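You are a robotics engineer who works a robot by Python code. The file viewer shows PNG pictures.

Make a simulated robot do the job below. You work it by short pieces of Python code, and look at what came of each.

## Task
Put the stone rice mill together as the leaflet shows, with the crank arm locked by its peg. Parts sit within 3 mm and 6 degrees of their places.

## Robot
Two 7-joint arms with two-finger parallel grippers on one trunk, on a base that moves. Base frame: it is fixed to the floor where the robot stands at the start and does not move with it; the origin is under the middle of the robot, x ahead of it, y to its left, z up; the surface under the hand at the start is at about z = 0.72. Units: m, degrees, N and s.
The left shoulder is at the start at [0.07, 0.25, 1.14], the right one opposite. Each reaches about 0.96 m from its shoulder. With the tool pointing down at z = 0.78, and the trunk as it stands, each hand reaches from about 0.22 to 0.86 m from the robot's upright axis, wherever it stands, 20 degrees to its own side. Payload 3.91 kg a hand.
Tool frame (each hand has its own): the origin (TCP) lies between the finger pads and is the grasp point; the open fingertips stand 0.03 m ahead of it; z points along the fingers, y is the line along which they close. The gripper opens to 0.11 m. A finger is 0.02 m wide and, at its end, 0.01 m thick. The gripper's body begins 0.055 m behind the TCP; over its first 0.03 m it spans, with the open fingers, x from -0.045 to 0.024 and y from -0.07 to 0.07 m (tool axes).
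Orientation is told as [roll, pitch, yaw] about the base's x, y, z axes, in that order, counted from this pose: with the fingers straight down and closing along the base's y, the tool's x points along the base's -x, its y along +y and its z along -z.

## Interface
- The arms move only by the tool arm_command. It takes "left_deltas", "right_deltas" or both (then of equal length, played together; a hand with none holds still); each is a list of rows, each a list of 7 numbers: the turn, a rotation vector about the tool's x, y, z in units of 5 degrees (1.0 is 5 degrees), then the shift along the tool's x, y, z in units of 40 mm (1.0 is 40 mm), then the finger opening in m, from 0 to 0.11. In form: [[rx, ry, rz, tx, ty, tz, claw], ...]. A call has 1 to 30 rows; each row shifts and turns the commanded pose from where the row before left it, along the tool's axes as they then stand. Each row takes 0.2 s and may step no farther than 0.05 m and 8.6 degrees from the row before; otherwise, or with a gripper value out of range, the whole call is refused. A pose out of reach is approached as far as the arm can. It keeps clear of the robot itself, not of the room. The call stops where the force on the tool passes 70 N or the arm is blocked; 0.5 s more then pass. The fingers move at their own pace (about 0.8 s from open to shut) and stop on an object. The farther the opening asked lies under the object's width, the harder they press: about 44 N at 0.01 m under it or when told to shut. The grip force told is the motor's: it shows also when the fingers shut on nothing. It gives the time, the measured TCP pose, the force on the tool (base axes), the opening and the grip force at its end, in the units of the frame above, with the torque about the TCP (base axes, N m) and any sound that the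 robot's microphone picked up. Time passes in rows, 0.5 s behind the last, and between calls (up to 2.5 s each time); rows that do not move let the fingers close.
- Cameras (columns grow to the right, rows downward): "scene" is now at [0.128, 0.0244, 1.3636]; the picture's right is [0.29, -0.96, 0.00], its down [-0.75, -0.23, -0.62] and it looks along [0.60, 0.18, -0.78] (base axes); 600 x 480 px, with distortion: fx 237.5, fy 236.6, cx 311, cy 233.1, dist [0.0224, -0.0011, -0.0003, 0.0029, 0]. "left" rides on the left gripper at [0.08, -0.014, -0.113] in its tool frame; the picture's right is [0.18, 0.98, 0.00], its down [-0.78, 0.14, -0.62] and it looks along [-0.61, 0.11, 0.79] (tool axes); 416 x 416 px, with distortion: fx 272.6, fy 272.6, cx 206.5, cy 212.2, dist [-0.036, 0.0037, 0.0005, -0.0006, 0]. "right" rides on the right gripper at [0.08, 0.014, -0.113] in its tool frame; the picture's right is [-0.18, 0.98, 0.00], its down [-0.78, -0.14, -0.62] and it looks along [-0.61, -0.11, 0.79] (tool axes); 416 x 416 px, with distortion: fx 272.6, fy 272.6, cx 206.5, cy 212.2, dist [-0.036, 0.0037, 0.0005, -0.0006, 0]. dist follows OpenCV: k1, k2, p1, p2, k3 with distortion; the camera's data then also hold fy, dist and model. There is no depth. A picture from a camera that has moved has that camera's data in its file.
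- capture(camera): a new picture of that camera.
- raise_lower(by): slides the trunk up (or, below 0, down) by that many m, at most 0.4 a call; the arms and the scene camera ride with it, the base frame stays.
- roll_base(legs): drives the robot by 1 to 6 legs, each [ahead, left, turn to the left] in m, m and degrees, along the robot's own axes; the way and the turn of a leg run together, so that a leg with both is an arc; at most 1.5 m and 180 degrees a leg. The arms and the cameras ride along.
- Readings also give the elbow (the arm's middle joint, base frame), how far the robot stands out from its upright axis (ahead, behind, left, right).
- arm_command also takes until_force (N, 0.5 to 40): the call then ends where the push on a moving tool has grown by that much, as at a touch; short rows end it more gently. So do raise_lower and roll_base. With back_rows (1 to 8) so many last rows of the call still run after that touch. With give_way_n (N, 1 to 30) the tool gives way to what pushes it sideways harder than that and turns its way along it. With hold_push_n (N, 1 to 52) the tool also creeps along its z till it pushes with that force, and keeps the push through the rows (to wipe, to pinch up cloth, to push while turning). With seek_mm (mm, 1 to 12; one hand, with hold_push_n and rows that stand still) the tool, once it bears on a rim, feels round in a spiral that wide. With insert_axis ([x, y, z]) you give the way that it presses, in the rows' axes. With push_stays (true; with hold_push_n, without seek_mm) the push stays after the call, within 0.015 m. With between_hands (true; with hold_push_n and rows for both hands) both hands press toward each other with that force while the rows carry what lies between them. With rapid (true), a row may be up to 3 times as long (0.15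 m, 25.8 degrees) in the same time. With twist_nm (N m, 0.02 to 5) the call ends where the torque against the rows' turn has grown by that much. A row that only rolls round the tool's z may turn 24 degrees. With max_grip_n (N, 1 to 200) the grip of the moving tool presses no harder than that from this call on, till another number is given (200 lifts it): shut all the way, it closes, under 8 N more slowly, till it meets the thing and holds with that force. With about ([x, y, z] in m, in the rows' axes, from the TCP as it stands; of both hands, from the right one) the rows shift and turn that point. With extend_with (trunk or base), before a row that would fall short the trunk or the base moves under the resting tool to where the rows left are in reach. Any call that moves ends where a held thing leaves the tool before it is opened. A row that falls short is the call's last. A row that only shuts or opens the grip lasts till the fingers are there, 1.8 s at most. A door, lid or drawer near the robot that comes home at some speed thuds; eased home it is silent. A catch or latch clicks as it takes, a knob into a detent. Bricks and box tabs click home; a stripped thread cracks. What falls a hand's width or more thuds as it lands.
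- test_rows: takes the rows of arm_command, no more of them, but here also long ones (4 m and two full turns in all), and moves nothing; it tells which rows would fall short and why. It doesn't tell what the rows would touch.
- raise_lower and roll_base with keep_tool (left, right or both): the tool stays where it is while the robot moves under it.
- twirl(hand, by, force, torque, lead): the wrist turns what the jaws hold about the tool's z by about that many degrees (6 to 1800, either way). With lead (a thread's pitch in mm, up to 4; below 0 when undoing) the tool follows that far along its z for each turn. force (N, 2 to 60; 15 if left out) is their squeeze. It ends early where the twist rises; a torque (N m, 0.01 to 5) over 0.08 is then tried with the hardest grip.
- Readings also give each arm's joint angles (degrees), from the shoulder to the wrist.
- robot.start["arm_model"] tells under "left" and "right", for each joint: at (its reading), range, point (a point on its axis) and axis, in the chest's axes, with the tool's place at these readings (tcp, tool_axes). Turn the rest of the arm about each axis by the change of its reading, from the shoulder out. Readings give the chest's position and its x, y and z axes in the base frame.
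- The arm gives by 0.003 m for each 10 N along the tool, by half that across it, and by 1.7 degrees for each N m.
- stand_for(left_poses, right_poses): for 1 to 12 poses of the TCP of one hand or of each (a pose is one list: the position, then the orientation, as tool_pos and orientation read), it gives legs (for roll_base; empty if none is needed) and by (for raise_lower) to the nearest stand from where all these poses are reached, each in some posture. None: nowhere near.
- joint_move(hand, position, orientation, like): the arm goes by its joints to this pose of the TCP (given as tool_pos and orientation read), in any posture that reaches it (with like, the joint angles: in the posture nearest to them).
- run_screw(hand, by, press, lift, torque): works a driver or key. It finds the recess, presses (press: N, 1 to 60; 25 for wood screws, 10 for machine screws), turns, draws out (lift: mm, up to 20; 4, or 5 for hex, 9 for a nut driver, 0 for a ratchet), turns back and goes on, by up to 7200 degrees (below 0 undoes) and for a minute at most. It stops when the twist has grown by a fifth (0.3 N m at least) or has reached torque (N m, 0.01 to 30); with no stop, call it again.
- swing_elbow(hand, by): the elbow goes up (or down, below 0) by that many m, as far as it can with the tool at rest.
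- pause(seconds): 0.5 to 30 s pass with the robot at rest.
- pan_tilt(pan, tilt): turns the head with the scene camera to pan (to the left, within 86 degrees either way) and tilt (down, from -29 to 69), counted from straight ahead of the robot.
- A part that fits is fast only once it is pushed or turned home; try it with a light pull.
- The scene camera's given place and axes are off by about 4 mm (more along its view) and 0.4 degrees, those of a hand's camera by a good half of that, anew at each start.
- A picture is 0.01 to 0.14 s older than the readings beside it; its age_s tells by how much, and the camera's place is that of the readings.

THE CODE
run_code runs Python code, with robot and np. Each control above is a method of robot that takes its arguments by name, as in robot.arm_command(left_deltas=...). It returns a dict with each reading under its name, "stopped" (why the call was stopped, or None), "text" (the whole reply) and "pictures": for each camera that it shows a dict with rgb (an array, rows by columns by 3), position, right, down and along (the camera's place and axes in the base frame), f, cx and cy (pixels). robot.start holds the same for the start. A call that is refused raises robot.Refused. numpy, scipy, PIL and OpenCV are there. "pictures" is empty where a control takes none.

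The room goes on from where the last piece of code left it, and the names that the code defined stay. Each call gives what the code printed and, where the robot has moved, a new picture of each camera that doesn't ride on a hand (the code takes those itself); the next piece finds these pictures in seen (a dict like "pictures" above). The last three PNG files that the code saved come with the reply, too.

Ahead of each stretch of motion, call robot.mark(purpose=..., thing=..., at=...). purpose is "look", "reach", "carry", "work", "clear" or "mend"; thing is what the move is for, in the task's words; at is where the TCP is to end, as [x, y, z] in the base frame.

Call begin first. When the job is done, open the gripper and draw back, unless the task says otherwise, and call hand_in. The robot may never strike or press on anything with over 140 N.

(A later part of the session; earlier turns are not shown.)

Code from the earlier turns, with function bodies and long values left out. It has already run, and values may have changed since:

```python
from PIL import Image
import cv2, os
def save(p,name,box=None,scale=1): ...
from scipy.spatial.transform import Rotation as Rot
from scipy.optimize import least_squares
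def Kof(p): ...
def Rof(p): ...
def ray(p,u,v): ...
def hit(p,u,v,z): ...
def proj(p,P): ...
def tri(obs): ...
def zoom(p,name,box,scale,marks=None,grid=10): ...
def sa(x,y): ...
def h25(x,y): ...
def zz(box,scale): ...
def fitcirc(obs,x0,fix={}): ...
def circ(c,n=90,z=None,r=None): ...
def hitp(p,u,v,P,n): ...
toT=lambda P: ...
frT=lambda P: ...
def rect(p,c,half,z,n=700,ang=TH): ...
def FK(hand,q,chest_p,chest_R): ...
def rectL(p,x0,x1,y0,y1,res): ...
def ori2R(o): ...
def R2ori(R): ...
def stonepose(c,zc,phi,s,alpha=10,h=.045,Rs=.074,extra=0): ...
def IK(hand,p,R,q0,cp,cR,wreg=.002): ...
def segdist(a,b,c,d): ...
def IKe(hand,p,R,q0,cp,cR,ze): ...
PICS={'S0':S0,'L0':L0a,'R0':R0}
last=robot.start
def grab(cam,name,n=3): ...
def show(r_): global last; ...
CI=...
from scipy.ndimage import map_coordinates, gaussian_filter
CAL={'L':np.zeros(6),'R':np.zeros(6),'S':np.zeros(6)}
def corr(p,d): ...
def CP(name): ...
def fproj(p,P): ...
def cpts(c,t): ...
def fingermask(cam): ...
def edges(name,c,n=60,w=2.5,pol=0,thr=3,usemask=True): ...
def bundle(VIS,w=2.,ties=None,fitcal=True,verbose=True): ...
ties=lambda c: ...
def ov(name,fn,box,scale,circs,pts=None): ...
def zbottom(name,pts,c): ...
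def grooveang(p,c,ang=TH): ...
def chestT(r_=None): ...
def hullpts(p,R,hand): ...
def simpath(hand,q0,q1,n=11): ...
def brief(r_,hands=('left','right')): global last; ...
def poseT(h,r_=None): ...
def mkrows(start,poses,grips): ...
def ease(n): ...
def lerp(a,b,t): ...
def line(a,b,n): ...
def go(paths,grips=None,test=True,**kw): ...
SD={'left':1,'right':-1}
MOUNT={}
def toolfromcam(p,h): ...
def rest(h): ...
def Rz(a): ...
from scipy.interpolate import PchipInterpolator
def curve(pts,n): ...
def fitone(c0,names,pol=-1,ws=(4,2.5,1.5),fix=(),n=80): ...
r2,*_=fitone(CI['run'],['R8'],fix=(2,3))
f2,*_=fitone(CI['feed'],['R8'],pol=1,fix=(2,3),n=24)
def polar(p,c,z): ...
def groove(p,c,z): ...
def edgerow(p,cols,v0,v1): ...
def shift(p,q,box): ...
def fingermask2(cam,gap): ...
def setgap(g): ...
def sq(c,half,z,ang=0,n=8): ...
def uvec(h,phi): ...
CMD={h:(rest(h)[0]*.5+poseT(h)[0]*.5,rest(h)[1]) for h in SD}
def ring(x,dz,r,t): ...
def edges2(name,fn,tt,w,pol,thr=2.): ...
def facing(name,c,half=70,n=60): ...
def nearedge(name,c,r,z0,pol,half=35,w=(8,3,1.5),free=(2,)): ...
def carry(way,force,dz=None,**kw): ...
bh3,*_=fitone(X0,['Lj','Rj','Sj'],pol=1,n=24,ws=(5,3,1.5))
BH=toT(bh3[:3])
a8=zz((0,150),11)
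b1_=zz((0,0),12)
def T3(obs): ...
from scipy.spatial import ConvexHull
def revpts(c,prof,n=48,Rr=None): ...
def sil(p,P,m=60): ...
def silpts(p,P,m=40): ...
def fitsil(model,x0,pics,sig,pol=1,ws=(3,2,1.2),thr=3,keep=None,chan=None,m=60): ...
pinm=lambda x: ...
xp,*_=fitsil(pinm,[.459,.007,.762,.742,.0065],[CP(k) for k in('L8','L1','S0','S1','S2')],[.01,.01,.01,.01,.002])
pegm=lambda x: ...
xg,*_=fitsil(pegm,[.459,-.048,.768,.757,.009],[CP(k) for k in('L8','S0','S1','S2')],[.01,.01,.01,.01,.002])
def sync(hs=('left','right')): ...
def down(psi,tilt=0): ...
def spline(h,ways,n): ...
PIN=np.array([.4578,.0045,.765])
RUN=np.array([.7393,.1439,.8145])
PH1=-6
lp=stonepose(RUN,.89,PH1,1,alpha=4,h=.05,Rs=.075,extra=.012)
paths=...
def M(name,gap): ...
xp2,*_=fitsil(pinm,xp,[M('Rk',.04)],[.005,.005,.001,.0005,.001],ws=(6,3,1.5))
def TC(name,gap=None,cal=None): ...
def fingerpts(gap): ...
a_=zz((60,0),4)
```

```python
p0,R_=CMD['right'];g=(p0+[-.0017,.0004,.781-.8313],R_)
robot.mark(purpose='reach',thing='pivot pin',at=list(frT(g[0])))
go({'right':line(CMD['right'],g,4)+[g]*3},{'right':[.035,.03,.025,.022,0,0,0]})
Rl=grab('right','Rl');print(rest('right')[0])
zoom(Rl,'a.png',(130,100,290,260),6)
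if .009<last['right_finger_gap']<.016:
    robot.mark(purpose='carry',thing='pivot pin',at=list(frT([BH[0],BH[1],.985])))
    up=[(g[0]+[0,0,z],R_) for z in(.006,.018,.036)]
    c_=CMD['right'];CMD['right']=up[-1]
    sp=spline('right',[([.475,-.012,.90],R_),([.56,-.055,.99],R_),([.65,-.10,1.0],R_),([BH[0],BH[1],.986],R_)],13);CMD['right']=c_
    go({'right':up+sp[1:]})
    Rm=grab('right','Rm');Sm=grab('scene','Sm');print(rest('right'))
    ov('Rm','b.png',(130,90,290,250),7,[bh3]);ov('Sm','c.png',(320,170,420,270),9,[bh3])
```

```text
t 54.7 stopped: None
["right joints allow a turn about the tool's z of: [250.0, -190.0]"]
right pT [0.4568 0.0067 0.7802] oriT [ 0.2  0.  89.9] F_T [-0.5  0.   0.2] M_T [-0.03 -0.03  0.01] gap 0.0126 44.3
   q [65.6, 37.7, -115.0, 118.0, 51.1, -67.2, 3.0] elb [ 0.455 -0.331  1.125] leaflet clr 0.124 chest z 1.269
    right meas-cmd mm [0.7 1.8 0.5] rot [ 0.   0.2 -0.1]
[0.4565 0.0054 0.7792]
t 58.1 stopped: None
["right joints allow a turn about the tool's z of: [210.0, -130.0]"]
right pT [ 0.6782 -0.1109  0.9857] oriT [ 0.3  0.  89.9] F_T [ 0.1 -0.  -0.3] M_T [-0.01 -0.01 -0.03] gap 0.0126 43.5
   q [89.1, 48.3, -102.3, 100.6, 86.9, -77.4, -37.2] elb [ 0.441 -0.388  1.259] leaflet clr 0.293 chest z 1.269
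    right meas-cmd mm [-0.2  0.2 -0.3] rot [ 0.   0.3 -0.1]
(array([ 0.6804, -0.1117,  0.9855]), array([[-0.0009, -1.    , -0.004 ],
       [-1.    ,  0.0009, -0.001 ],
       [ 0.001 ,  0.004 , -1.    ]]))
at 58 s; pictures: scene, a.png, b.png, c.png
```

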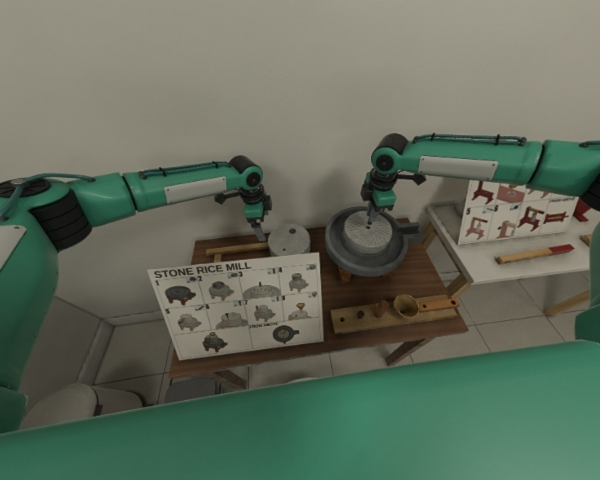

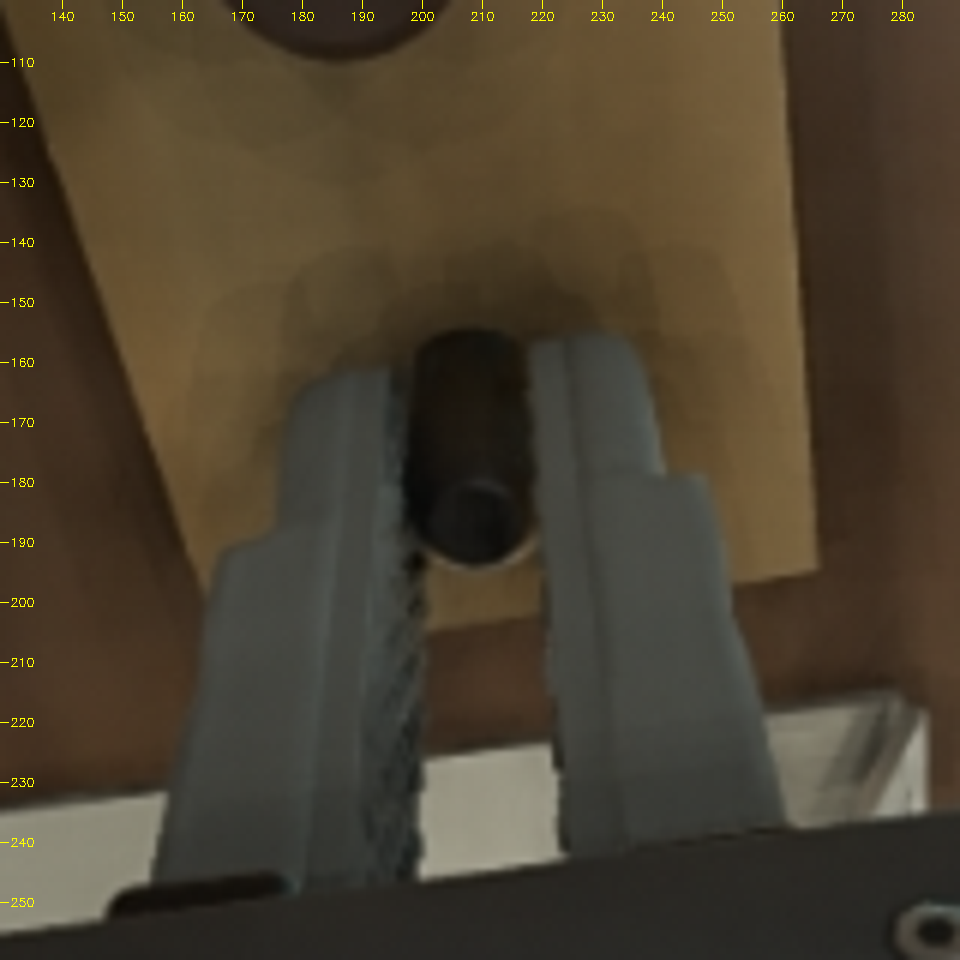

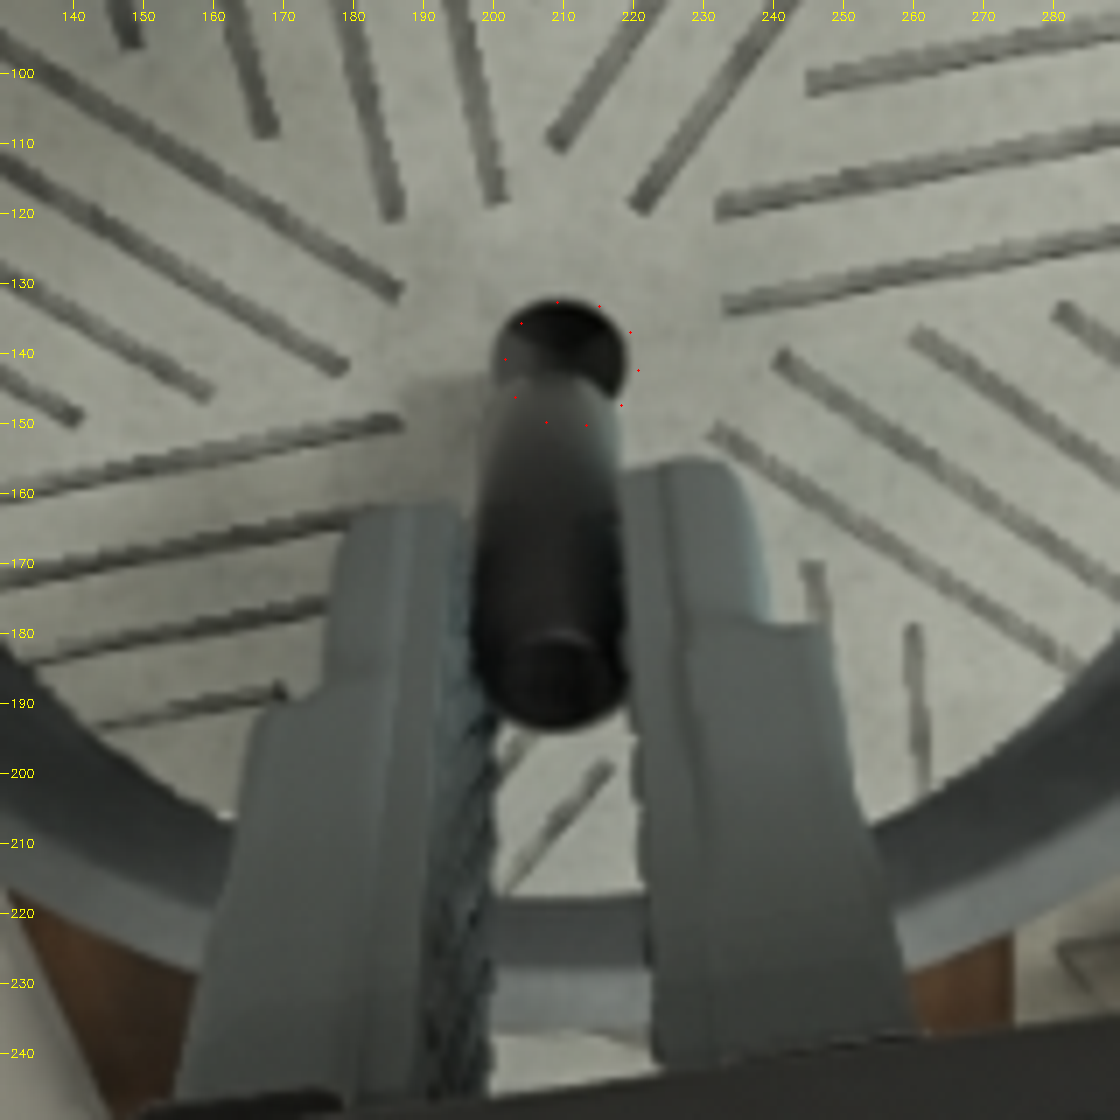

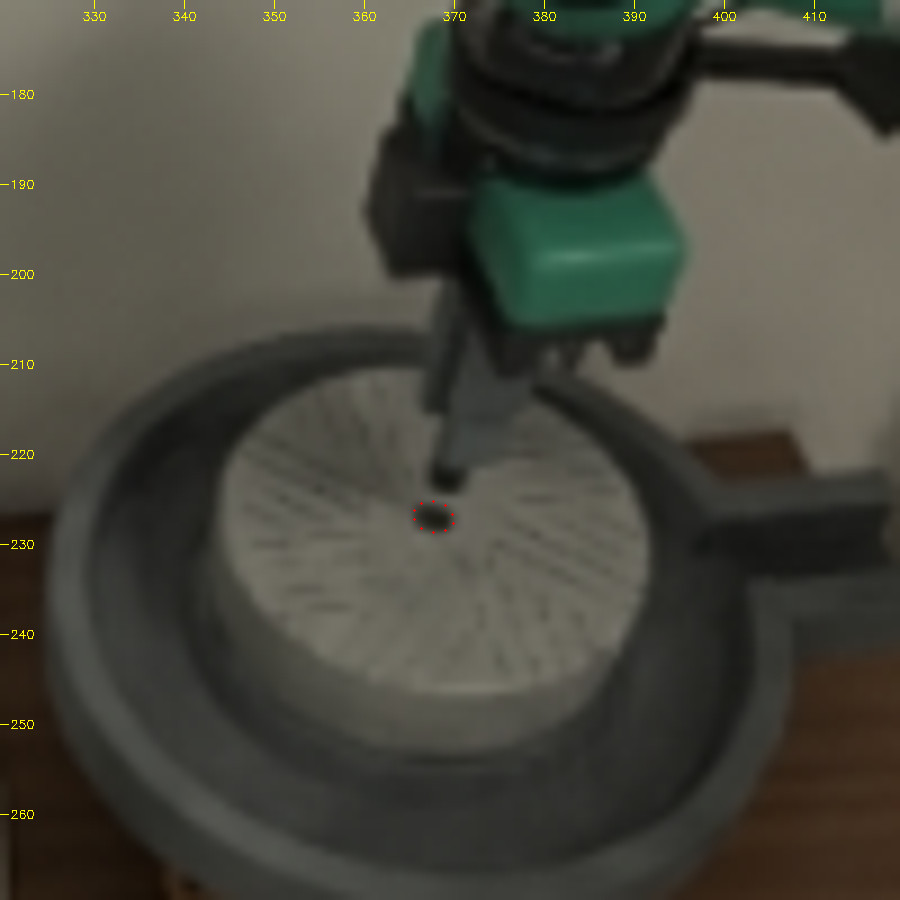

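```python
pt=TC('Rm')
def fitcircT(p,c0,pol,keep=None,sig=(.005,.005,0,.001),ws=(4,2,1.2),Rr=None,thr=3):
    m=lambda x:revpts(np.array(x[:3]),[(0,x[3])],64,Rr)
    return fitsil(m,c0,[p],sig,pol=pol,ws=ws,keep=keep,thr=thr)
hT,*_=fitcircT(pt,[0,0,.0752,.0071],1,keep=lambda k,u,v:v<145);print('hole',hT,_)
pinT=lambda x:revpts(np.r_[x[0],x[1],0],[(x[3],x[4]),(x[2]+.003,x[4]),(x[2],x[4]-.0025)])
xt,*_=fitsil(pinT,[0,0,.015,.056,.0066],[pt],[.003,.001,.0005,.01,.0003],pol=0,keep=lambda k,u,v:(v<157 or (v>188 and 201<u<217)));print('pin',xt,_)
print('top centre ray',hit(pt,208.6,185.4,.015))
zoom(pt,'a.png',(180,120,240,205),14,np.vstack([silpts(pt,pinT(xt)),silpts(pt,revpts(hT[:3],[(0,hT[3])]),20),fproj(pt,revpts(np.r_[xt[:2],xt[2]],[(0,xt[4]-.0025)],12))]))
```

```text
hole [-0.0002  0.0002  0.0752  0.0071] [[38], 0.18428099242671692]
pin [-0.002  -0.0007  0.0149  0.0629  0.0065] [[22], 0.21978461336711852]
top centre ray [-0.0003 -0.0008  0.015 ]
at 58 s; pictures: a.png
```

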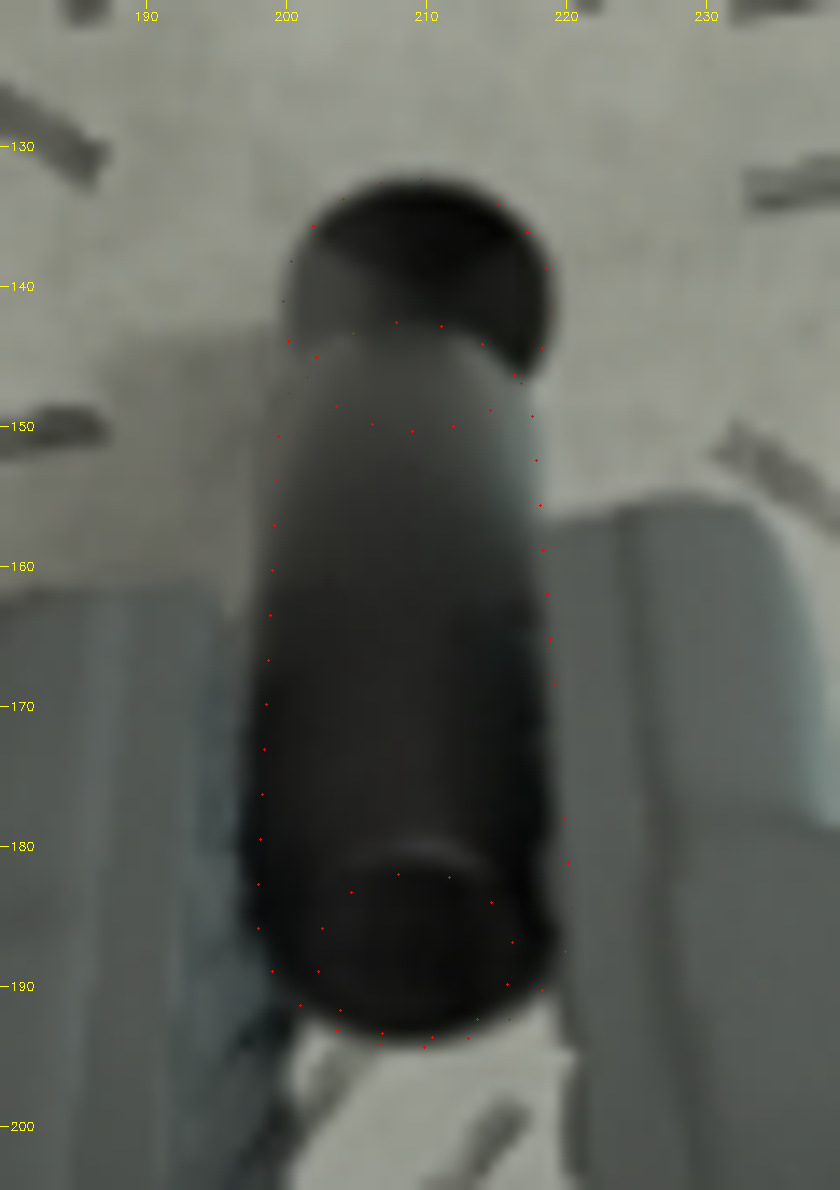

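```python
p0,R_=CMD['right'];p1=p0+R_@np.array([.0005,.001,0])
robot.mark(purpose='carry',thing='pivot pin',at=list(frT(p1+[0,0,-.038])))
z0=rest('right')[0][2]
go({'right':[(p1+[0,0,-z],R_) for z in(.005,.010,.015,.02,.025,.03,.035,.041)]},until_force=7)
print('sunk',z0-rest('right')[0][2],rest('right')[0])
Rn=grab('right','Rn');zoom(Rn,'a.png',(150,110,270,230),7)
```

```text
t 60.5 stopped: stopped in row 8 (right hand): the force on the tool changed by as much as was asked; the commanded pose now lies on the row's line, as far along as the tool got
["right joints allow a turn about the tool's z of: [210.0, -130.0]", "stopped in row 8 (right hand): the force on the tool changed by as much as was asked; the commanded pose now lies on the row's line, as far along as the tool got"]
right pT [ 0.6783 -0.1116  0.9479] oriT [ 0.3 -0.1 89.9] F_T [-1.1  0.7 -0.6] M_T [0.08 0.02 0.01] gap 0.0126 43.8
   q [85.5, 47.5, -102.9, 99.2, 84.2, -74.4, -37.2] elb [ 0.444 -0.384  1.241] leaflet clr 0.269 chest z 1.269
    right meas-cmd mm [0.8 0.  2.9] rot [ 0.1  0.3 -0.1]
sunk 0.03780198045873118 [ 0.6789 -0.1107  0.9477]
at 61 s; pictures: scene, a.png
```

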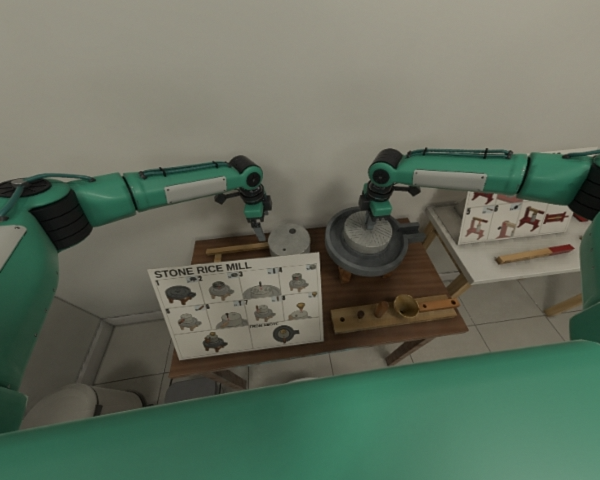

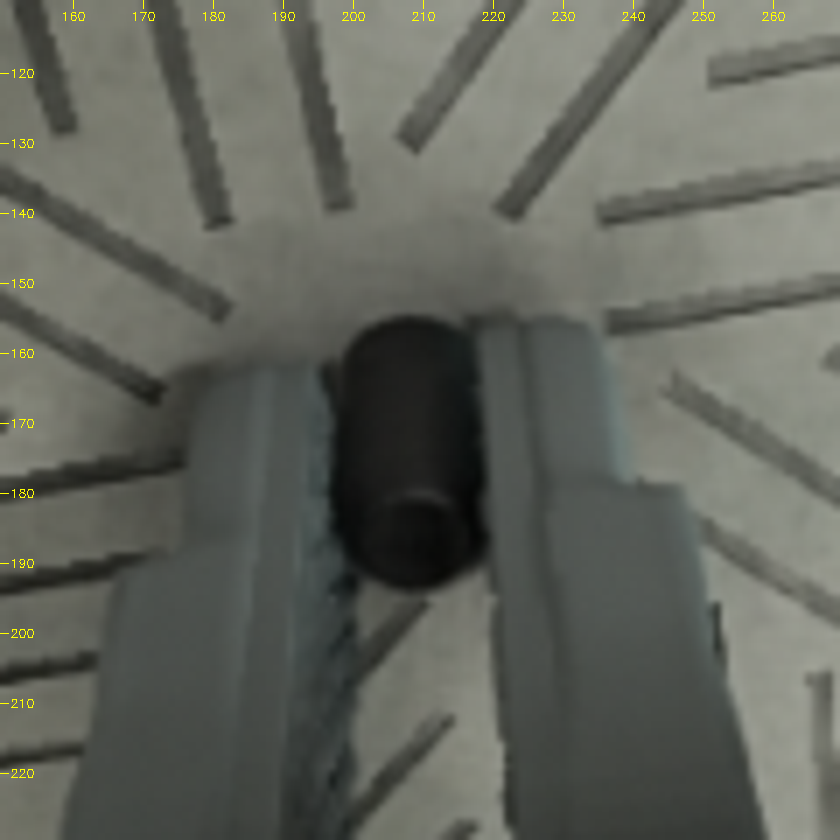

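```python
robot.mark(purpose='work',thing='pivot pin',at=list(frT(CMD['right'][0])))
go({'right':[CMD['right']]*5},hold_push_n=18)
print(rest('right')[0])
Ro=grab('right','Ro');print(shift(Rn,Ro,(165,105,260,150)),shift(Rn,Ro,(200,175,217,197)))
```

```text
t 61.7 stopped: None
["right joints allow a turn about the tool's z of: [210.0, -130.0]"]
right pT [ 0.6783 -0.1116  0.9478] oriT [ 0.1 -0.1 89.9] F_T [-1.4  0.8 17.2] M_T [-0.02  0.09 -0.02] gap 0.0126 43.6
   q [85.2, 47.5, -102.7, 98.8, 84.1, -74.3, -37.4] elb [ 0.442 -0.382  1.24 ] leaflet clr 0.268 chest z 1.268
    right meas-cmd mm [ 0.   0.  -0.1] rot [-0.  -0.2 -0. ]
[ 0.6776 -0.1116  0.9474]
(np.float64(0.16), np.float64(0.1), 0.98) (np.float64(-0.01), np.float64(0.02), 1.0)
at 62 s; pictures: scene
```

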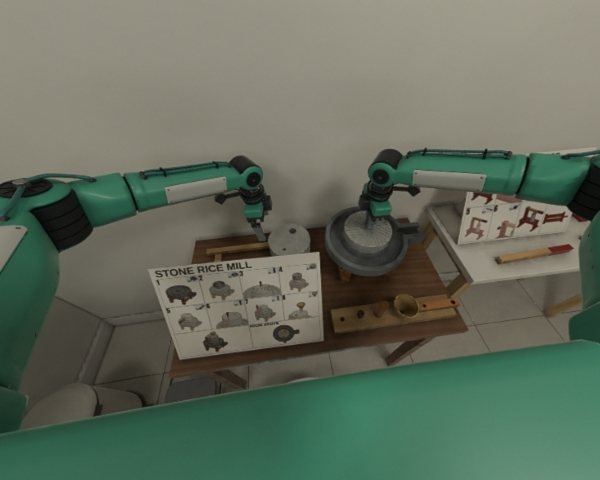

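```python
def rayT(nm,u,v,h='right'):
    o,d=ray(CP(nm),u,v);p,R=poseT(h,PICS[nm]['read']);return R.T@(toT(o)-p),R.T@toT(d)
for lab,obs in (('lowest',[('S8',336,193.5),('S3',265.5,182)]),('outer',[('S8',342.5,187),('S3',275,173.5)]),('top',[('S8',338,179.5),('S3',268.5,166.5)])):
    for nm,u,v in obs:
        o,d=rayT(nm,u,v);print(lab,nm,[(o+d*(y-o[1])/d[1]).round(3) for y in(0.0,.014,.028)])
```

```text
lowest S8 [array([ 0.099,  0.   , -0.086]), array([ 0.093,  0.014, -0.098]), array([ 0.086,  0.028, -0.11 ])]
lowest S3 [array([ 0.085,  0.   , -0.086]), array([ 0.086,  0.014, -0.098]), array([ 0.087,  0.028, -0.11 ])]
outer S8 [array([ 0.112,  0.   , -0.11 ]), array([ 0.105,  0.014, -0.122]), array([ 0.098,  0.028, -0.133])]
outer S3 [array([ 0.105,  0.   , -0.115]), array([ 0.106,  0.014, -0.126]), array([ 0.107,  0.028, -0.137])]
top S8 [array([ 0.092, -0.   , -0.136]), array([ 0.085,  0.014, -0.147]), array([ 0.079,  0.028, -0.158])]
top S3 [array([ 0.09 , -0.   , -0.131]), array([ 0.091,  0.014, -0.142]), array([ 0.092,  0.028, -0.152])]
at 62 s; pictures: none, as the robot has not moved
```

```python
sync()
PH1=4
PRE={h:stonepose(RUN,.774,PH1,SD[h],alpha=4,h=.05,Rs=.075,extra=.006) for h in SD}
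hov={h:(PRE[h][0]+[0,0,.075]+uvec(h,PH1)*.002,PRE[h][1]) for h in SD}
p0,R_=CMD['right']
first=[(p0,R_),(p0+[0,0,.002],R_),(p0+[0,0,.016],R_)]
c_=CMD['right'];CMD['right']=first[-1]
sp=spline('right',[(p0+[.006,.02,.05],R_),([.725,.02,.995],hov['right'][1]),(hov['right'][0]+[0,0,.055],hov['right'][1]),hov['right']],12);CMD['right']=c_
lpth=[CMD['left']]*7+line(CMD['left'],hov['left'],7)
robot.mark(purpose='clear',thing='pivot pin',at=list(frT(p0+[0,0,.05])))
robot.mark(purpose='reach',thing='runner stone',at=list(frT(hov['right'][0])))
go({'right':first+sp[1:],'left':lpth},{'right':[.035,.04,.04,.04,.05,.07,.10],'left':.10})
setgap(.10)
Lp=grab('left','Lp');Rp=grab('right','Rp');Sp=grab('scene','Sp')
print([rest(h)[0] for h in SD])
r3,*_=fitone(r2,['Lp','Rp'],fix=(3,),ws=(4,2,1.5));print('runner',toT(r3[:3]),_)
f3,*_=fitone(f2,['Lp','Rp'],pol=1,n=24);print('feed',toT(f3[:3]),f3[3],_)
g3,*_=fitone(CI['pegh'],['Lp','Rp'],pol=1,n=24);print('pegh',toT(g3[:3]),g3[3],_)
v=toT(f3[:3]-g3[:3]);print('yaw',np.degrees(np.arctan2(v[1],v[0])),np.linalg.norm(v))
ov('Lp','a.png',(60,60,360,290),4,[r3,f3,g3]);ov('Rp','b.png',(60,60,360,290),4,[r3,f3,g3]);ov('Sp','c.png',(220,150,420,290),6,[bh3])
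```

```text
t 67.2 stopped: None
["left joints allow a turn about the tool's z of: [140.0, -200.0]", "right joints allow a turn about the tool's z of: [210.0, -130.0]"]
right pT [0.7448 0.067  0.8699] oriT [ 0.  -3.8 93.7] F_T [-0.5 -0.4  0.2] M_T [-0.   -0.01 -0.01] gap 0.1005 0.1
   q [76.8, 21.2, -100.5, 75.1, 83.9, -69.1, -38.3] elb [ 0.531 -0.226  1.178] leaflet clr 0.192 chest z 1.269
left pT [0.7362 0.2205 0.8785] oriT [ -0.1  -4.1 -86.2] F_T [ 0.5 -0.4 -0.1] M_T [-0.01 -0.02  0.02] gap 0.0995 0.1
   q [78.5, 20.8, -102.4, 77.4, 84.6, -68.0, -27.9] elb [0.534 0.524 1.189] leaflet clr 0.164 chest z 1.269
    right meas-cmd mm [ 0.2 -1.2 -8.3] rot [-0.2  -0.01 -0.3 ]
    left meas-cmd mm [2.2 0.8 0.3] rot [-0.11  0.09 -0.21]
[array([0.7361, 0.2203, 0.8791]), array([0.7437, 0.0676, 0.87  ])]
runner [0.7396 0.1433 0.8124] [55, np.float64(0.40691944911305505)]
feed [0.7737 0.1274 0.8144] 0.01272002254856583 [36, np.float64(0.08523780035164863)]
pegh [ 0.1439 -3.8864 -3.961 ] 0.1534107169582764 [24, np.float64(0.018739268892113768)]
yaw 81.08254999675837 6.269872793369952
at 67 s; pictures: scene, a.png, b.png, c.png
```

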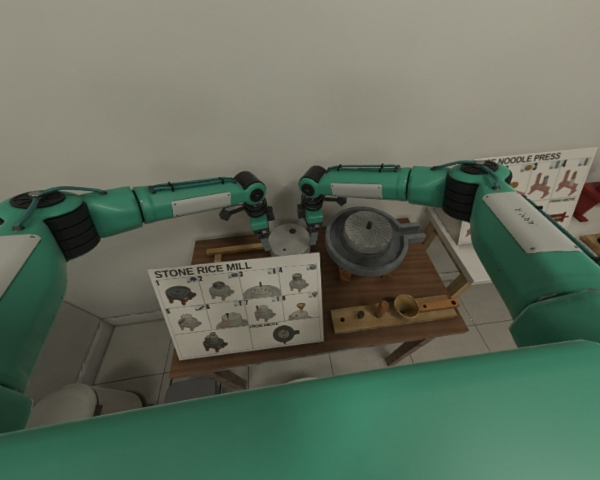

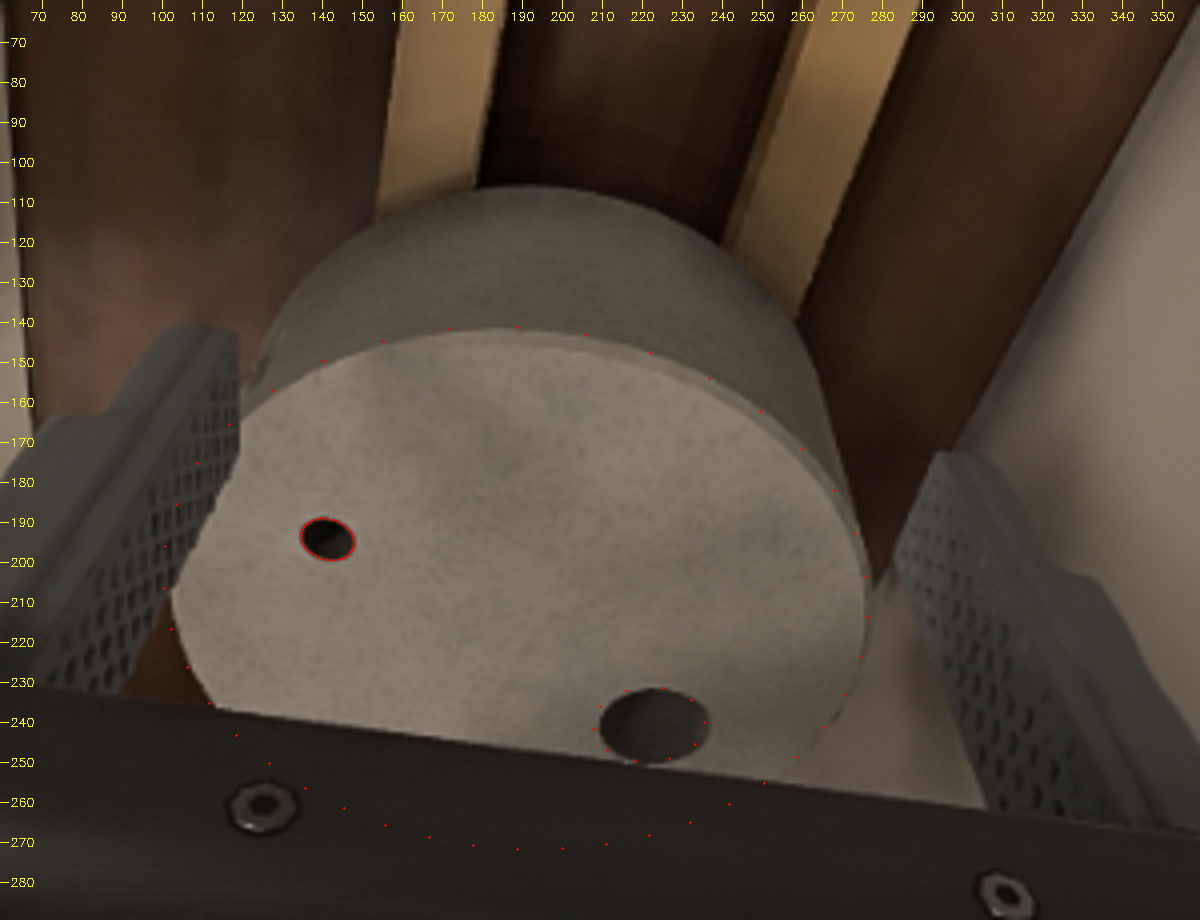

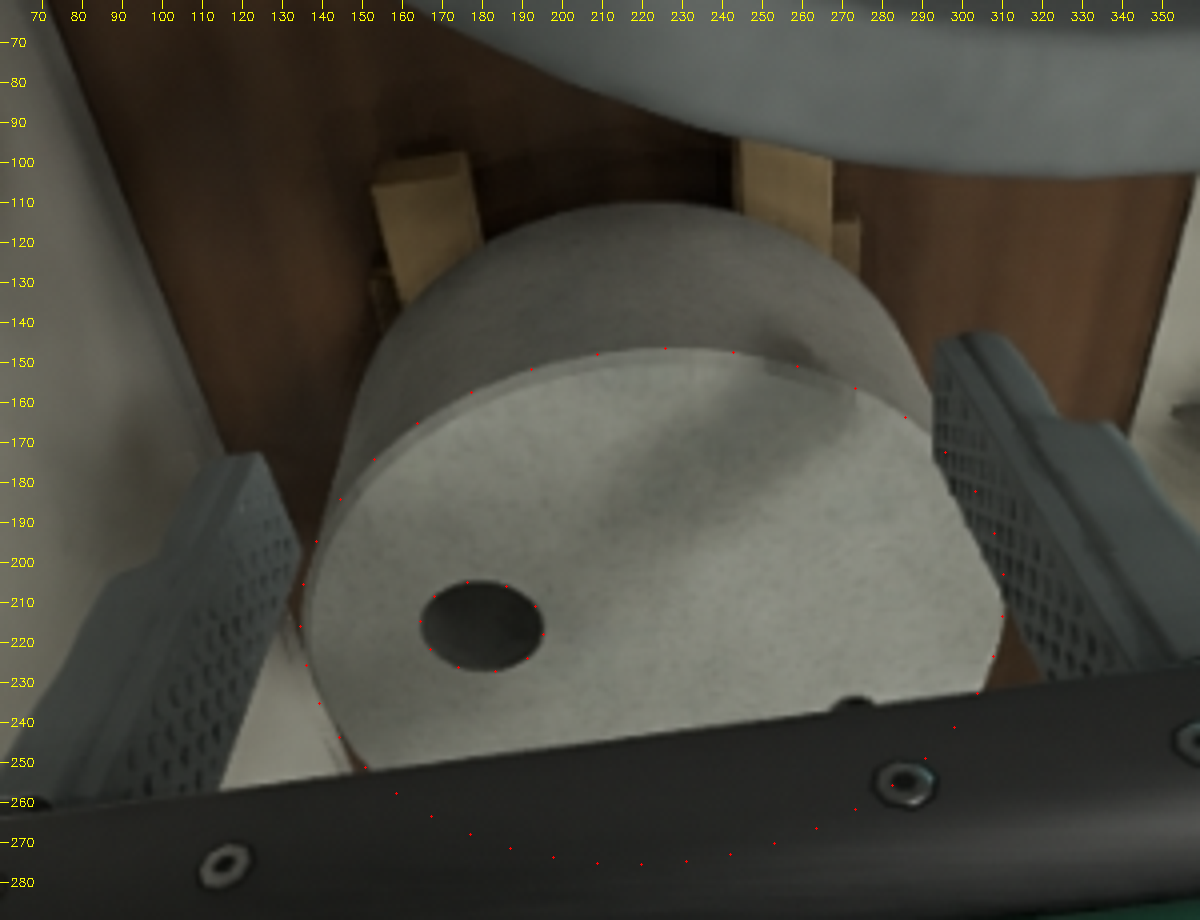

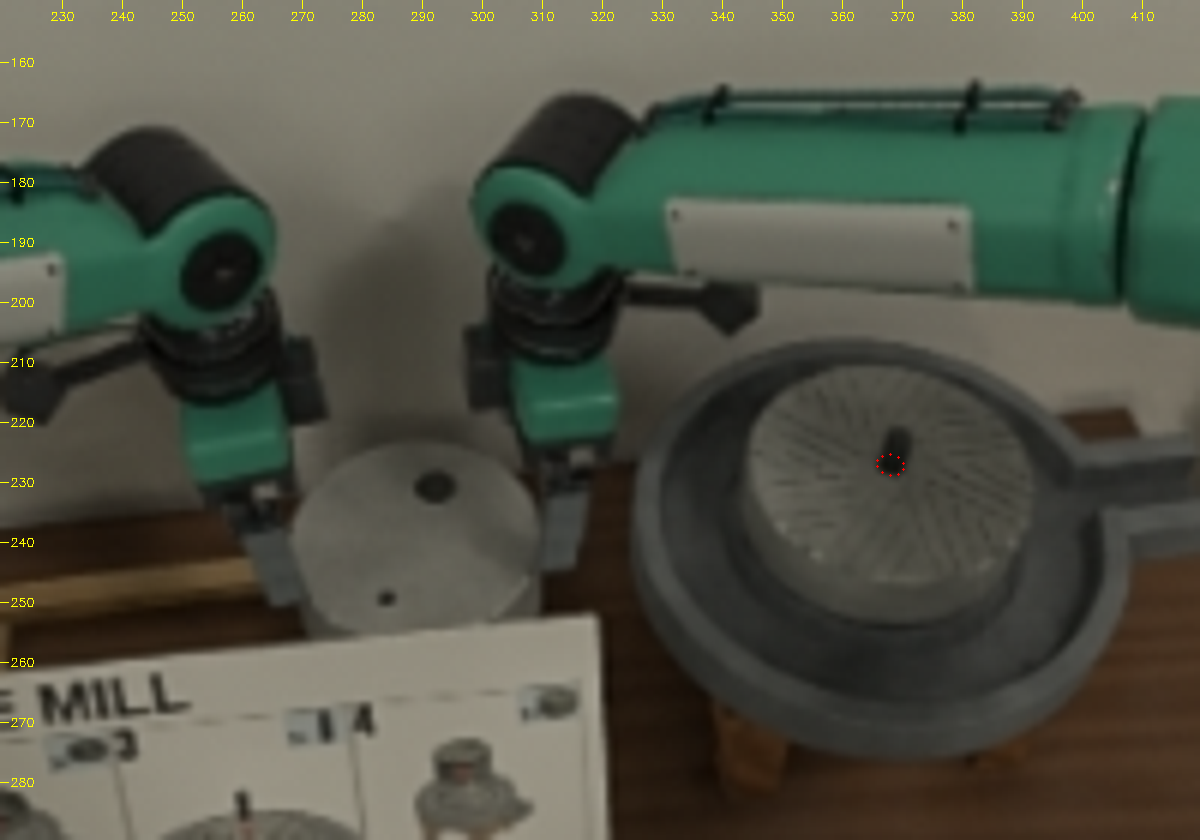

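```python
sync()
RUN=np.array([.7392,.1435,.8145])
PRE={h:stonepose(RUN,.774,PH1,SD[h],alpha=4,h=.05,Rs=.075,extra=.006) for h in SD}
robot.mark(purpose='reach',thing='runner stone',at=list(frT(PRE['right'][0])))
go({h:line(CMD[h],PRE[h],5) for h in SD})
print([(rest(h)[0]-PRE[h][0]) for h in SD])
if max(np.linalg.norm(last[h+'_ft_force']) for h in SD)<4:
    r_=go({h:[CMD[h]]*8 for h in SD},hold_push_n=50,between_hands=True)
    print([(rest(h)[0],R2ori(rest(h)[1])) for h in SD])
Lq=grab('left','Lq');Rq=grab('right','Rq')
Image.fromarray(np.hstack([cv2.resize(p['rgb'][60:280,60:360],None,fx=2.5,fy=2.5,interpolation=cv2.INTER_CUBIC) for p in(Lq,Rq)])).save('a.png')
```

```text
t 68.6 stopped: None
["left joints allow a turn about the tool's z of: [140.0, -200.0]", "right joints allow a turn about the tool's z of: [220.0, -130.0]"]
left pT [0.7332 0.2175 0.8034] oriT [ -0.2  -3.6 -85.7] F_T [-0.6 -0.4 -1. ] M_T [-0.   -0.01  0.02] gap 0.0995 0.0
   q [72.6, 17.3, -104.6, 70.1, 81.9, -63.0, -29.6] elb [0.53  0.499 1.147] leaflet clr 0.113 chest z 1.268
right pT [0.7437 0.0703 0.8022] oriT [ 0.1 -3.8 94.2] F_T [-0.1  0.8 -1. ] M_T [-0.02  0.01  0.  ] gap 0.1005 0.1
   q [71.8, 18.0, -102.5, 67.8, 82.4, -64.1, -41.6] elb [ 0.527 -0.206  1.142] leaflet clr 0.167 chest z 1.268
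    left meas-cmd mm [-0.9  0.2  0.2] rot [0.38 0.23 0.29]
    right meas-cmd mm [-0.6  0.5 -1. ] rot [-0.21  0.09  0.21]
[array([-0.0005,  0.0005,  0.0002]), array([-0.    ,  0.0002, -0.0004])]
t 70.4 stopped: None
["left joints allow a turn about the tool's z of: [140.0, -140.0]", "right joints allow a turn about the tool's z of: [140.0, -130.0]"]
left pT [0.7353 0.2088 0.8015] oriT [ -0.2  -0.3 -85.9] F_T [-12.1  49.7   9. ] M_T [ 1.13  0.23 -0.51] gap 0.1013 6.5
   q [72.6, 14.3, -104.9, 66.9, 81.1, -65.9, -29.1] elb [0.531 0.48  1.146] leaflet clr 0.114 chest z 1.267
right pT [0.7453 0.0778 0.8032] oriT [ 0.6 -0.6 94.9] F_T [ -2.7 -51.9   5.8] M_T [-1.12  0.07  0.99] gap 0.1021 8.7
   q [71.9, 15.2, -103.0, 65.2, 81.3, -66.8, -41.3] elb [ 0.529 -0.186  1.142] leaflet clr 0.158 chest z 1.267
    left meas-cmd mm [ 1.2 -8.5 -1.7] rot [3.68 0.46 0.09]
    right meas-cmd mm [ 0.9  8.1 -0. ] rot [-3.44  0.33  0.92]
[(array([0.7342, 0.208 , 0.8027]), array([ -0.0728,  -0.2589, -85.7966])), (array([0.7452, 0.0775, 0.8029]), array([ 0.5043, -0.4356, 95.0975]))]
at 70 s; pictures: scene, a.png
```

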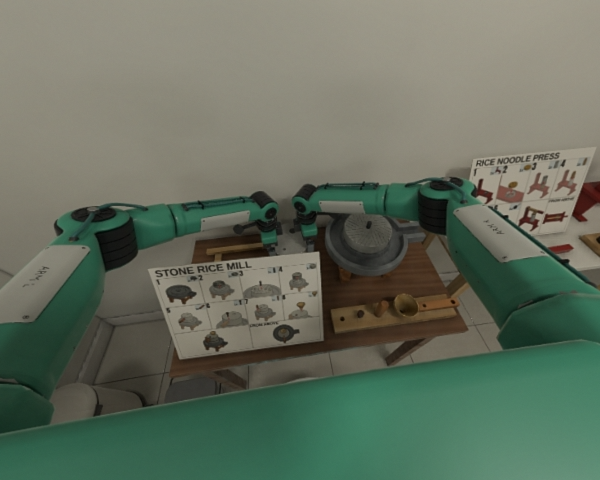

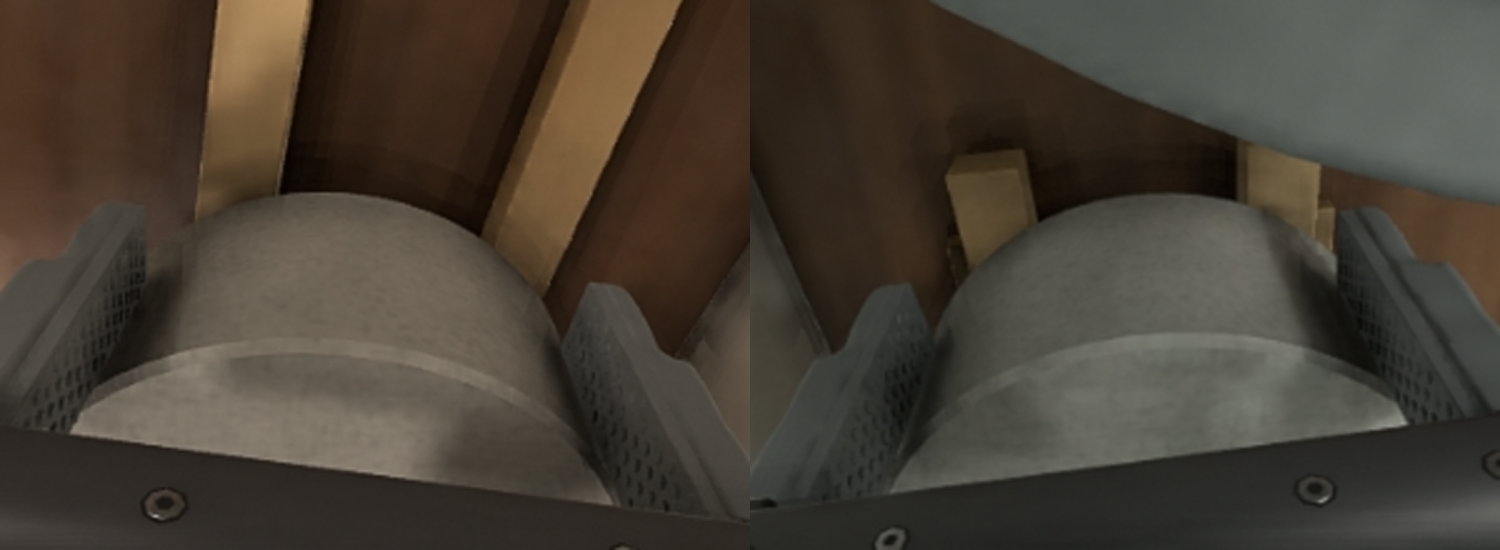

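```python
def slip(a,b):
    return [round(edgerow(PICS[c+b],cols,180,215)-edgerow(PICS[c+a],cols,180,215),2) for c,cols in(('L',(175,190)),('R',(222,237)))],[round(edgerow(PICS[c+b],cols,125,148)-edgerow(PICS[c+a],cols,125,148),2) for c,cols in(('L',(180,195)),('R',(222,237)))]
robot.mark(purpose='carry',thing='runner stone',at=list(frT(PRE['right'][0]+[0,0,.205])))
brief(robot.raise_lower(by=.03))
Lr=grab('left','Lr');Rr=grab('right','Rr');print('slip',slip('q','r'),last['trunk travel left (down, up)'])
Image.fromarray(np.hstack([cv2.resize(p['rgb'][60:280,60:360],None,fx=2.5,fy=2.5,interpolation=cv2.INTER_CUBIC) for p in(Lr,Rr)])).save('a.png')
```

```text
t 71.5 stopped: None
left pT [0.7371 0.2085 0.8204] oriT [ -0.3  -0.2 -86. ] F_T [ -3.1  45.7 -14.4] M_T [ 1.11  0.07 -0.6 ] gap 0.1019 11.0
   q [72.1, 14.2, -105.2, 66.9, 80.5, -65.3, -28.9] elb [0.537 0.479 1.17 ] leaflet clr 0.133 chest z 1.297
right pT [0.747  0.0794 0.8217] oriT [ 0.4 -0.4 94.7] F_T [  2.9 -46.2 -15.8] M_T [-1.24 -0.08  0.63] gap 0.1026 10.2
   q [71.5, 15.1, -103.4, 65.5, 80.4, -66.2, -40.2] elb [ 0.534 -0.186  1.166] leaflet clr 0.167 chest z 1.297
slip ([np.float64(-1.59), np.float64(-1.53)], [np.float64(-0.95), np.float64(-0.83)]) [-0.733, 0.207]
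at 71 s; pictures: scene, a.png
```

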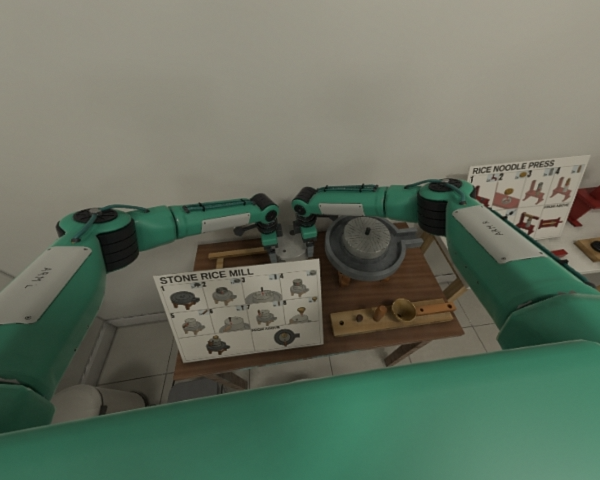

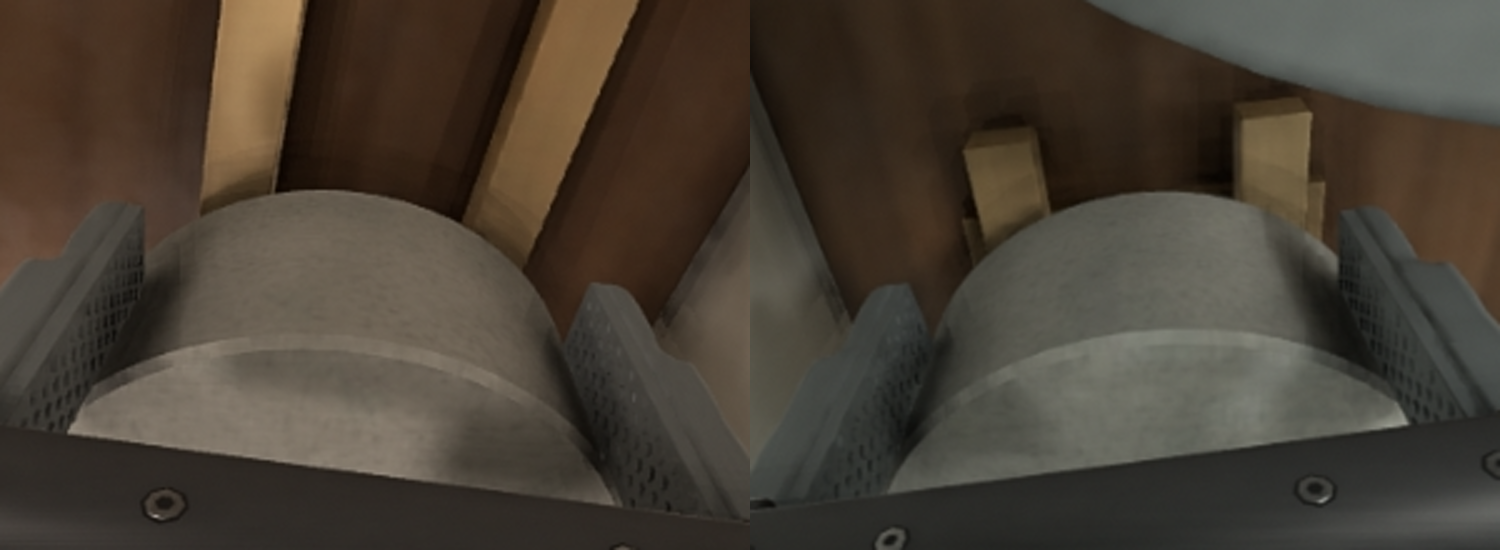

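```python
brief(robot.pause(seconds=2))
Ls_=grab('left','Ls');Rs_=grab('right','Rs');print('slip',slip('r','s'))
```

```text
t 73.5 stopped: None
left pT [0.7368 0.2087 0.8207] oriT [ -0.2  -0.2 -86.1] F_T [ -3.   45.2 -16. ] M_T [ 1.13  0.05 -0.6 ] gap 0.1019 10.2
   q [72.1, 14.2, -105.2, 67.0, 80.5, -65.3, -28.9] elb [0.537 0.479 1.17 ] leaflet clr 0.133 chest z 1.297
right pT [0.7467 0.0796 0.8221] oriT [ 0.3 -0.2 94.6] F_T [  3.4 -45.3 -15.8] M_T [-1.27 -0.06  0.61] gap 0.1026 10.3
   q [71.5, 15.1, -103.4, 65.6, 80.3, -66.2, -40.0] elb [ 0.534 -0.186  1.166] leaflet clr 0.167 chest z 1.297
slip ([np.float64(0.0), np.float64(-0.01)], [np.float64(0.01), np.float64(-0.02)])
at 73 s; pictures: scene
```

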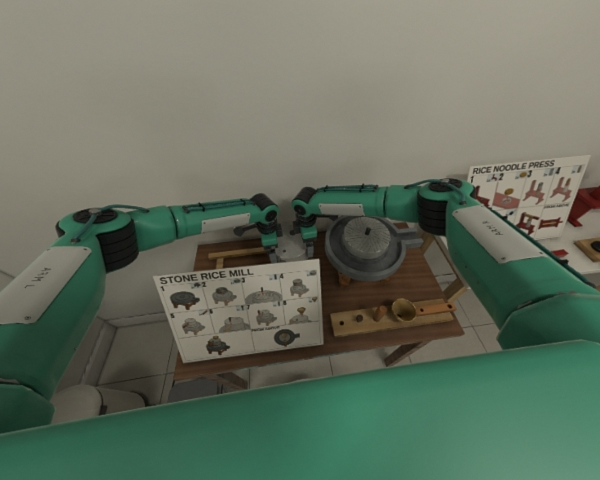

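```python
brief(robot.raise_lower(by=.06))
grab('left','Lt');grab('right','Rt');sl=slip('s','t');print('slip',sl)
if max(abs(np.array(sl)).ravel())<.7 and not last['stopped']:
    brief(robot.raise_lower(by=.124))
    grab('left','Lu');grab('right','Ru');print('slip',slip('s','u'))
print([rest(h)[0] for h in SD],last['robot x, y, heading'])
```

```text
t 74.8 stopped: None
left pT [0.7371 0.2082 0.8803] oriT [ -0.3  -0.2 -86.1] F_T [ -2.7  44.3 -15.1] M_T [ 1.17  0.06 -0.57] gap 0.1019 10.3
   q [71.9, 14.2, -105.1, 66.8, 80.4, -65.3, -29.0] elb [0.537 0.479 1.23 ] leaflet clr 0.18 chest z 1.358
right pT [0.7475 0.079  0.8814] oriT [ 0.4 -0.1 94.7] F_T [  2.9 -44.6 -16.4] M_T [-1.29 -0.13  0.63] gap 0.1026 11.3
   q [71.4, 15.1, -103.6, 65.5, 80.3, -66.0, -40.0] elb [ 0.535 -0.186  1.227] leaflet clr 0.198 chest z 1.358
slip ([np.float64(0.01), np.float64(-0.13)], [np.float64(0.01), np.float64(0.73)])
[array([0.7377, 0.2066, 0.8808]), array([0.7462, 0.0792, 0.8811])] [0.0489, 0.171, 15.4]
at 75 s; pictures: scene
```

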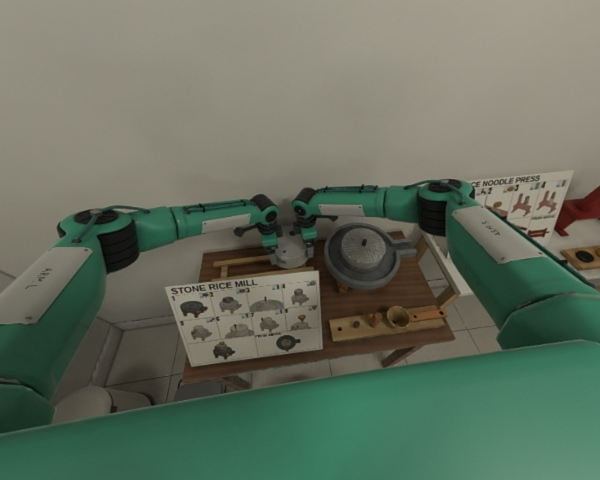

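```python
brief(robot.raise_lower(by=.124))
grab('left','Lu');grab('right','Ru');print('slip',slip('s','u'))
print([rest(h)[0] for h in SD],last['robot x, y, heading'])
Image.fromarray(np.hstack([cv2.resize(PICS[k]['rgb'][0:280,30:390],None,fx=2.1,fy=2.1,interpolation=cv2.INTER_CUBIC) for k in('Lu','Ru')])).save('a.png')
```

```text
t 76.9 stopped: None
left pT [0.7388 0.2084 1.004 ] oriT [ -0.3  -0.2 -86. ] F_T [ -2.8  45.6 -14.1] M_T [ 1.13  0.04 -0.58] gap 0.1019 10.4
   q [72.2, 14.2, -105.5, 67.0, 80.7, -65.2, -28.8] elb [0.538 0.477 1.355] leaflet clr 0.276 chest z 1.481
right pT [0.748  0.0786 1.0048] oriT [ 0.4 -0.1 94.7] F_T [  3.4 -46.4 -15.9] M_T [-1.27 -0.14  0.59] gap 0.1027 11.2
   q [71.6, 15.1, -103.8, 65.8, 80.4, -65.9, -39.8] elb [ 0.536 -0.187  1.351] leaflet clr 0.285 chest z 1.481
slip ([np.float64(-0.09), np.float64(-0.14)], [np.float64(-0.03), np.float64(0.01)])
[array([0.7391, 0.2072, 1.0053]), array([0.7482, 0.0803, 1.0053])] [0.0489, 0.171, 15.4]
at 77 s; pictures: scene, a.png
```

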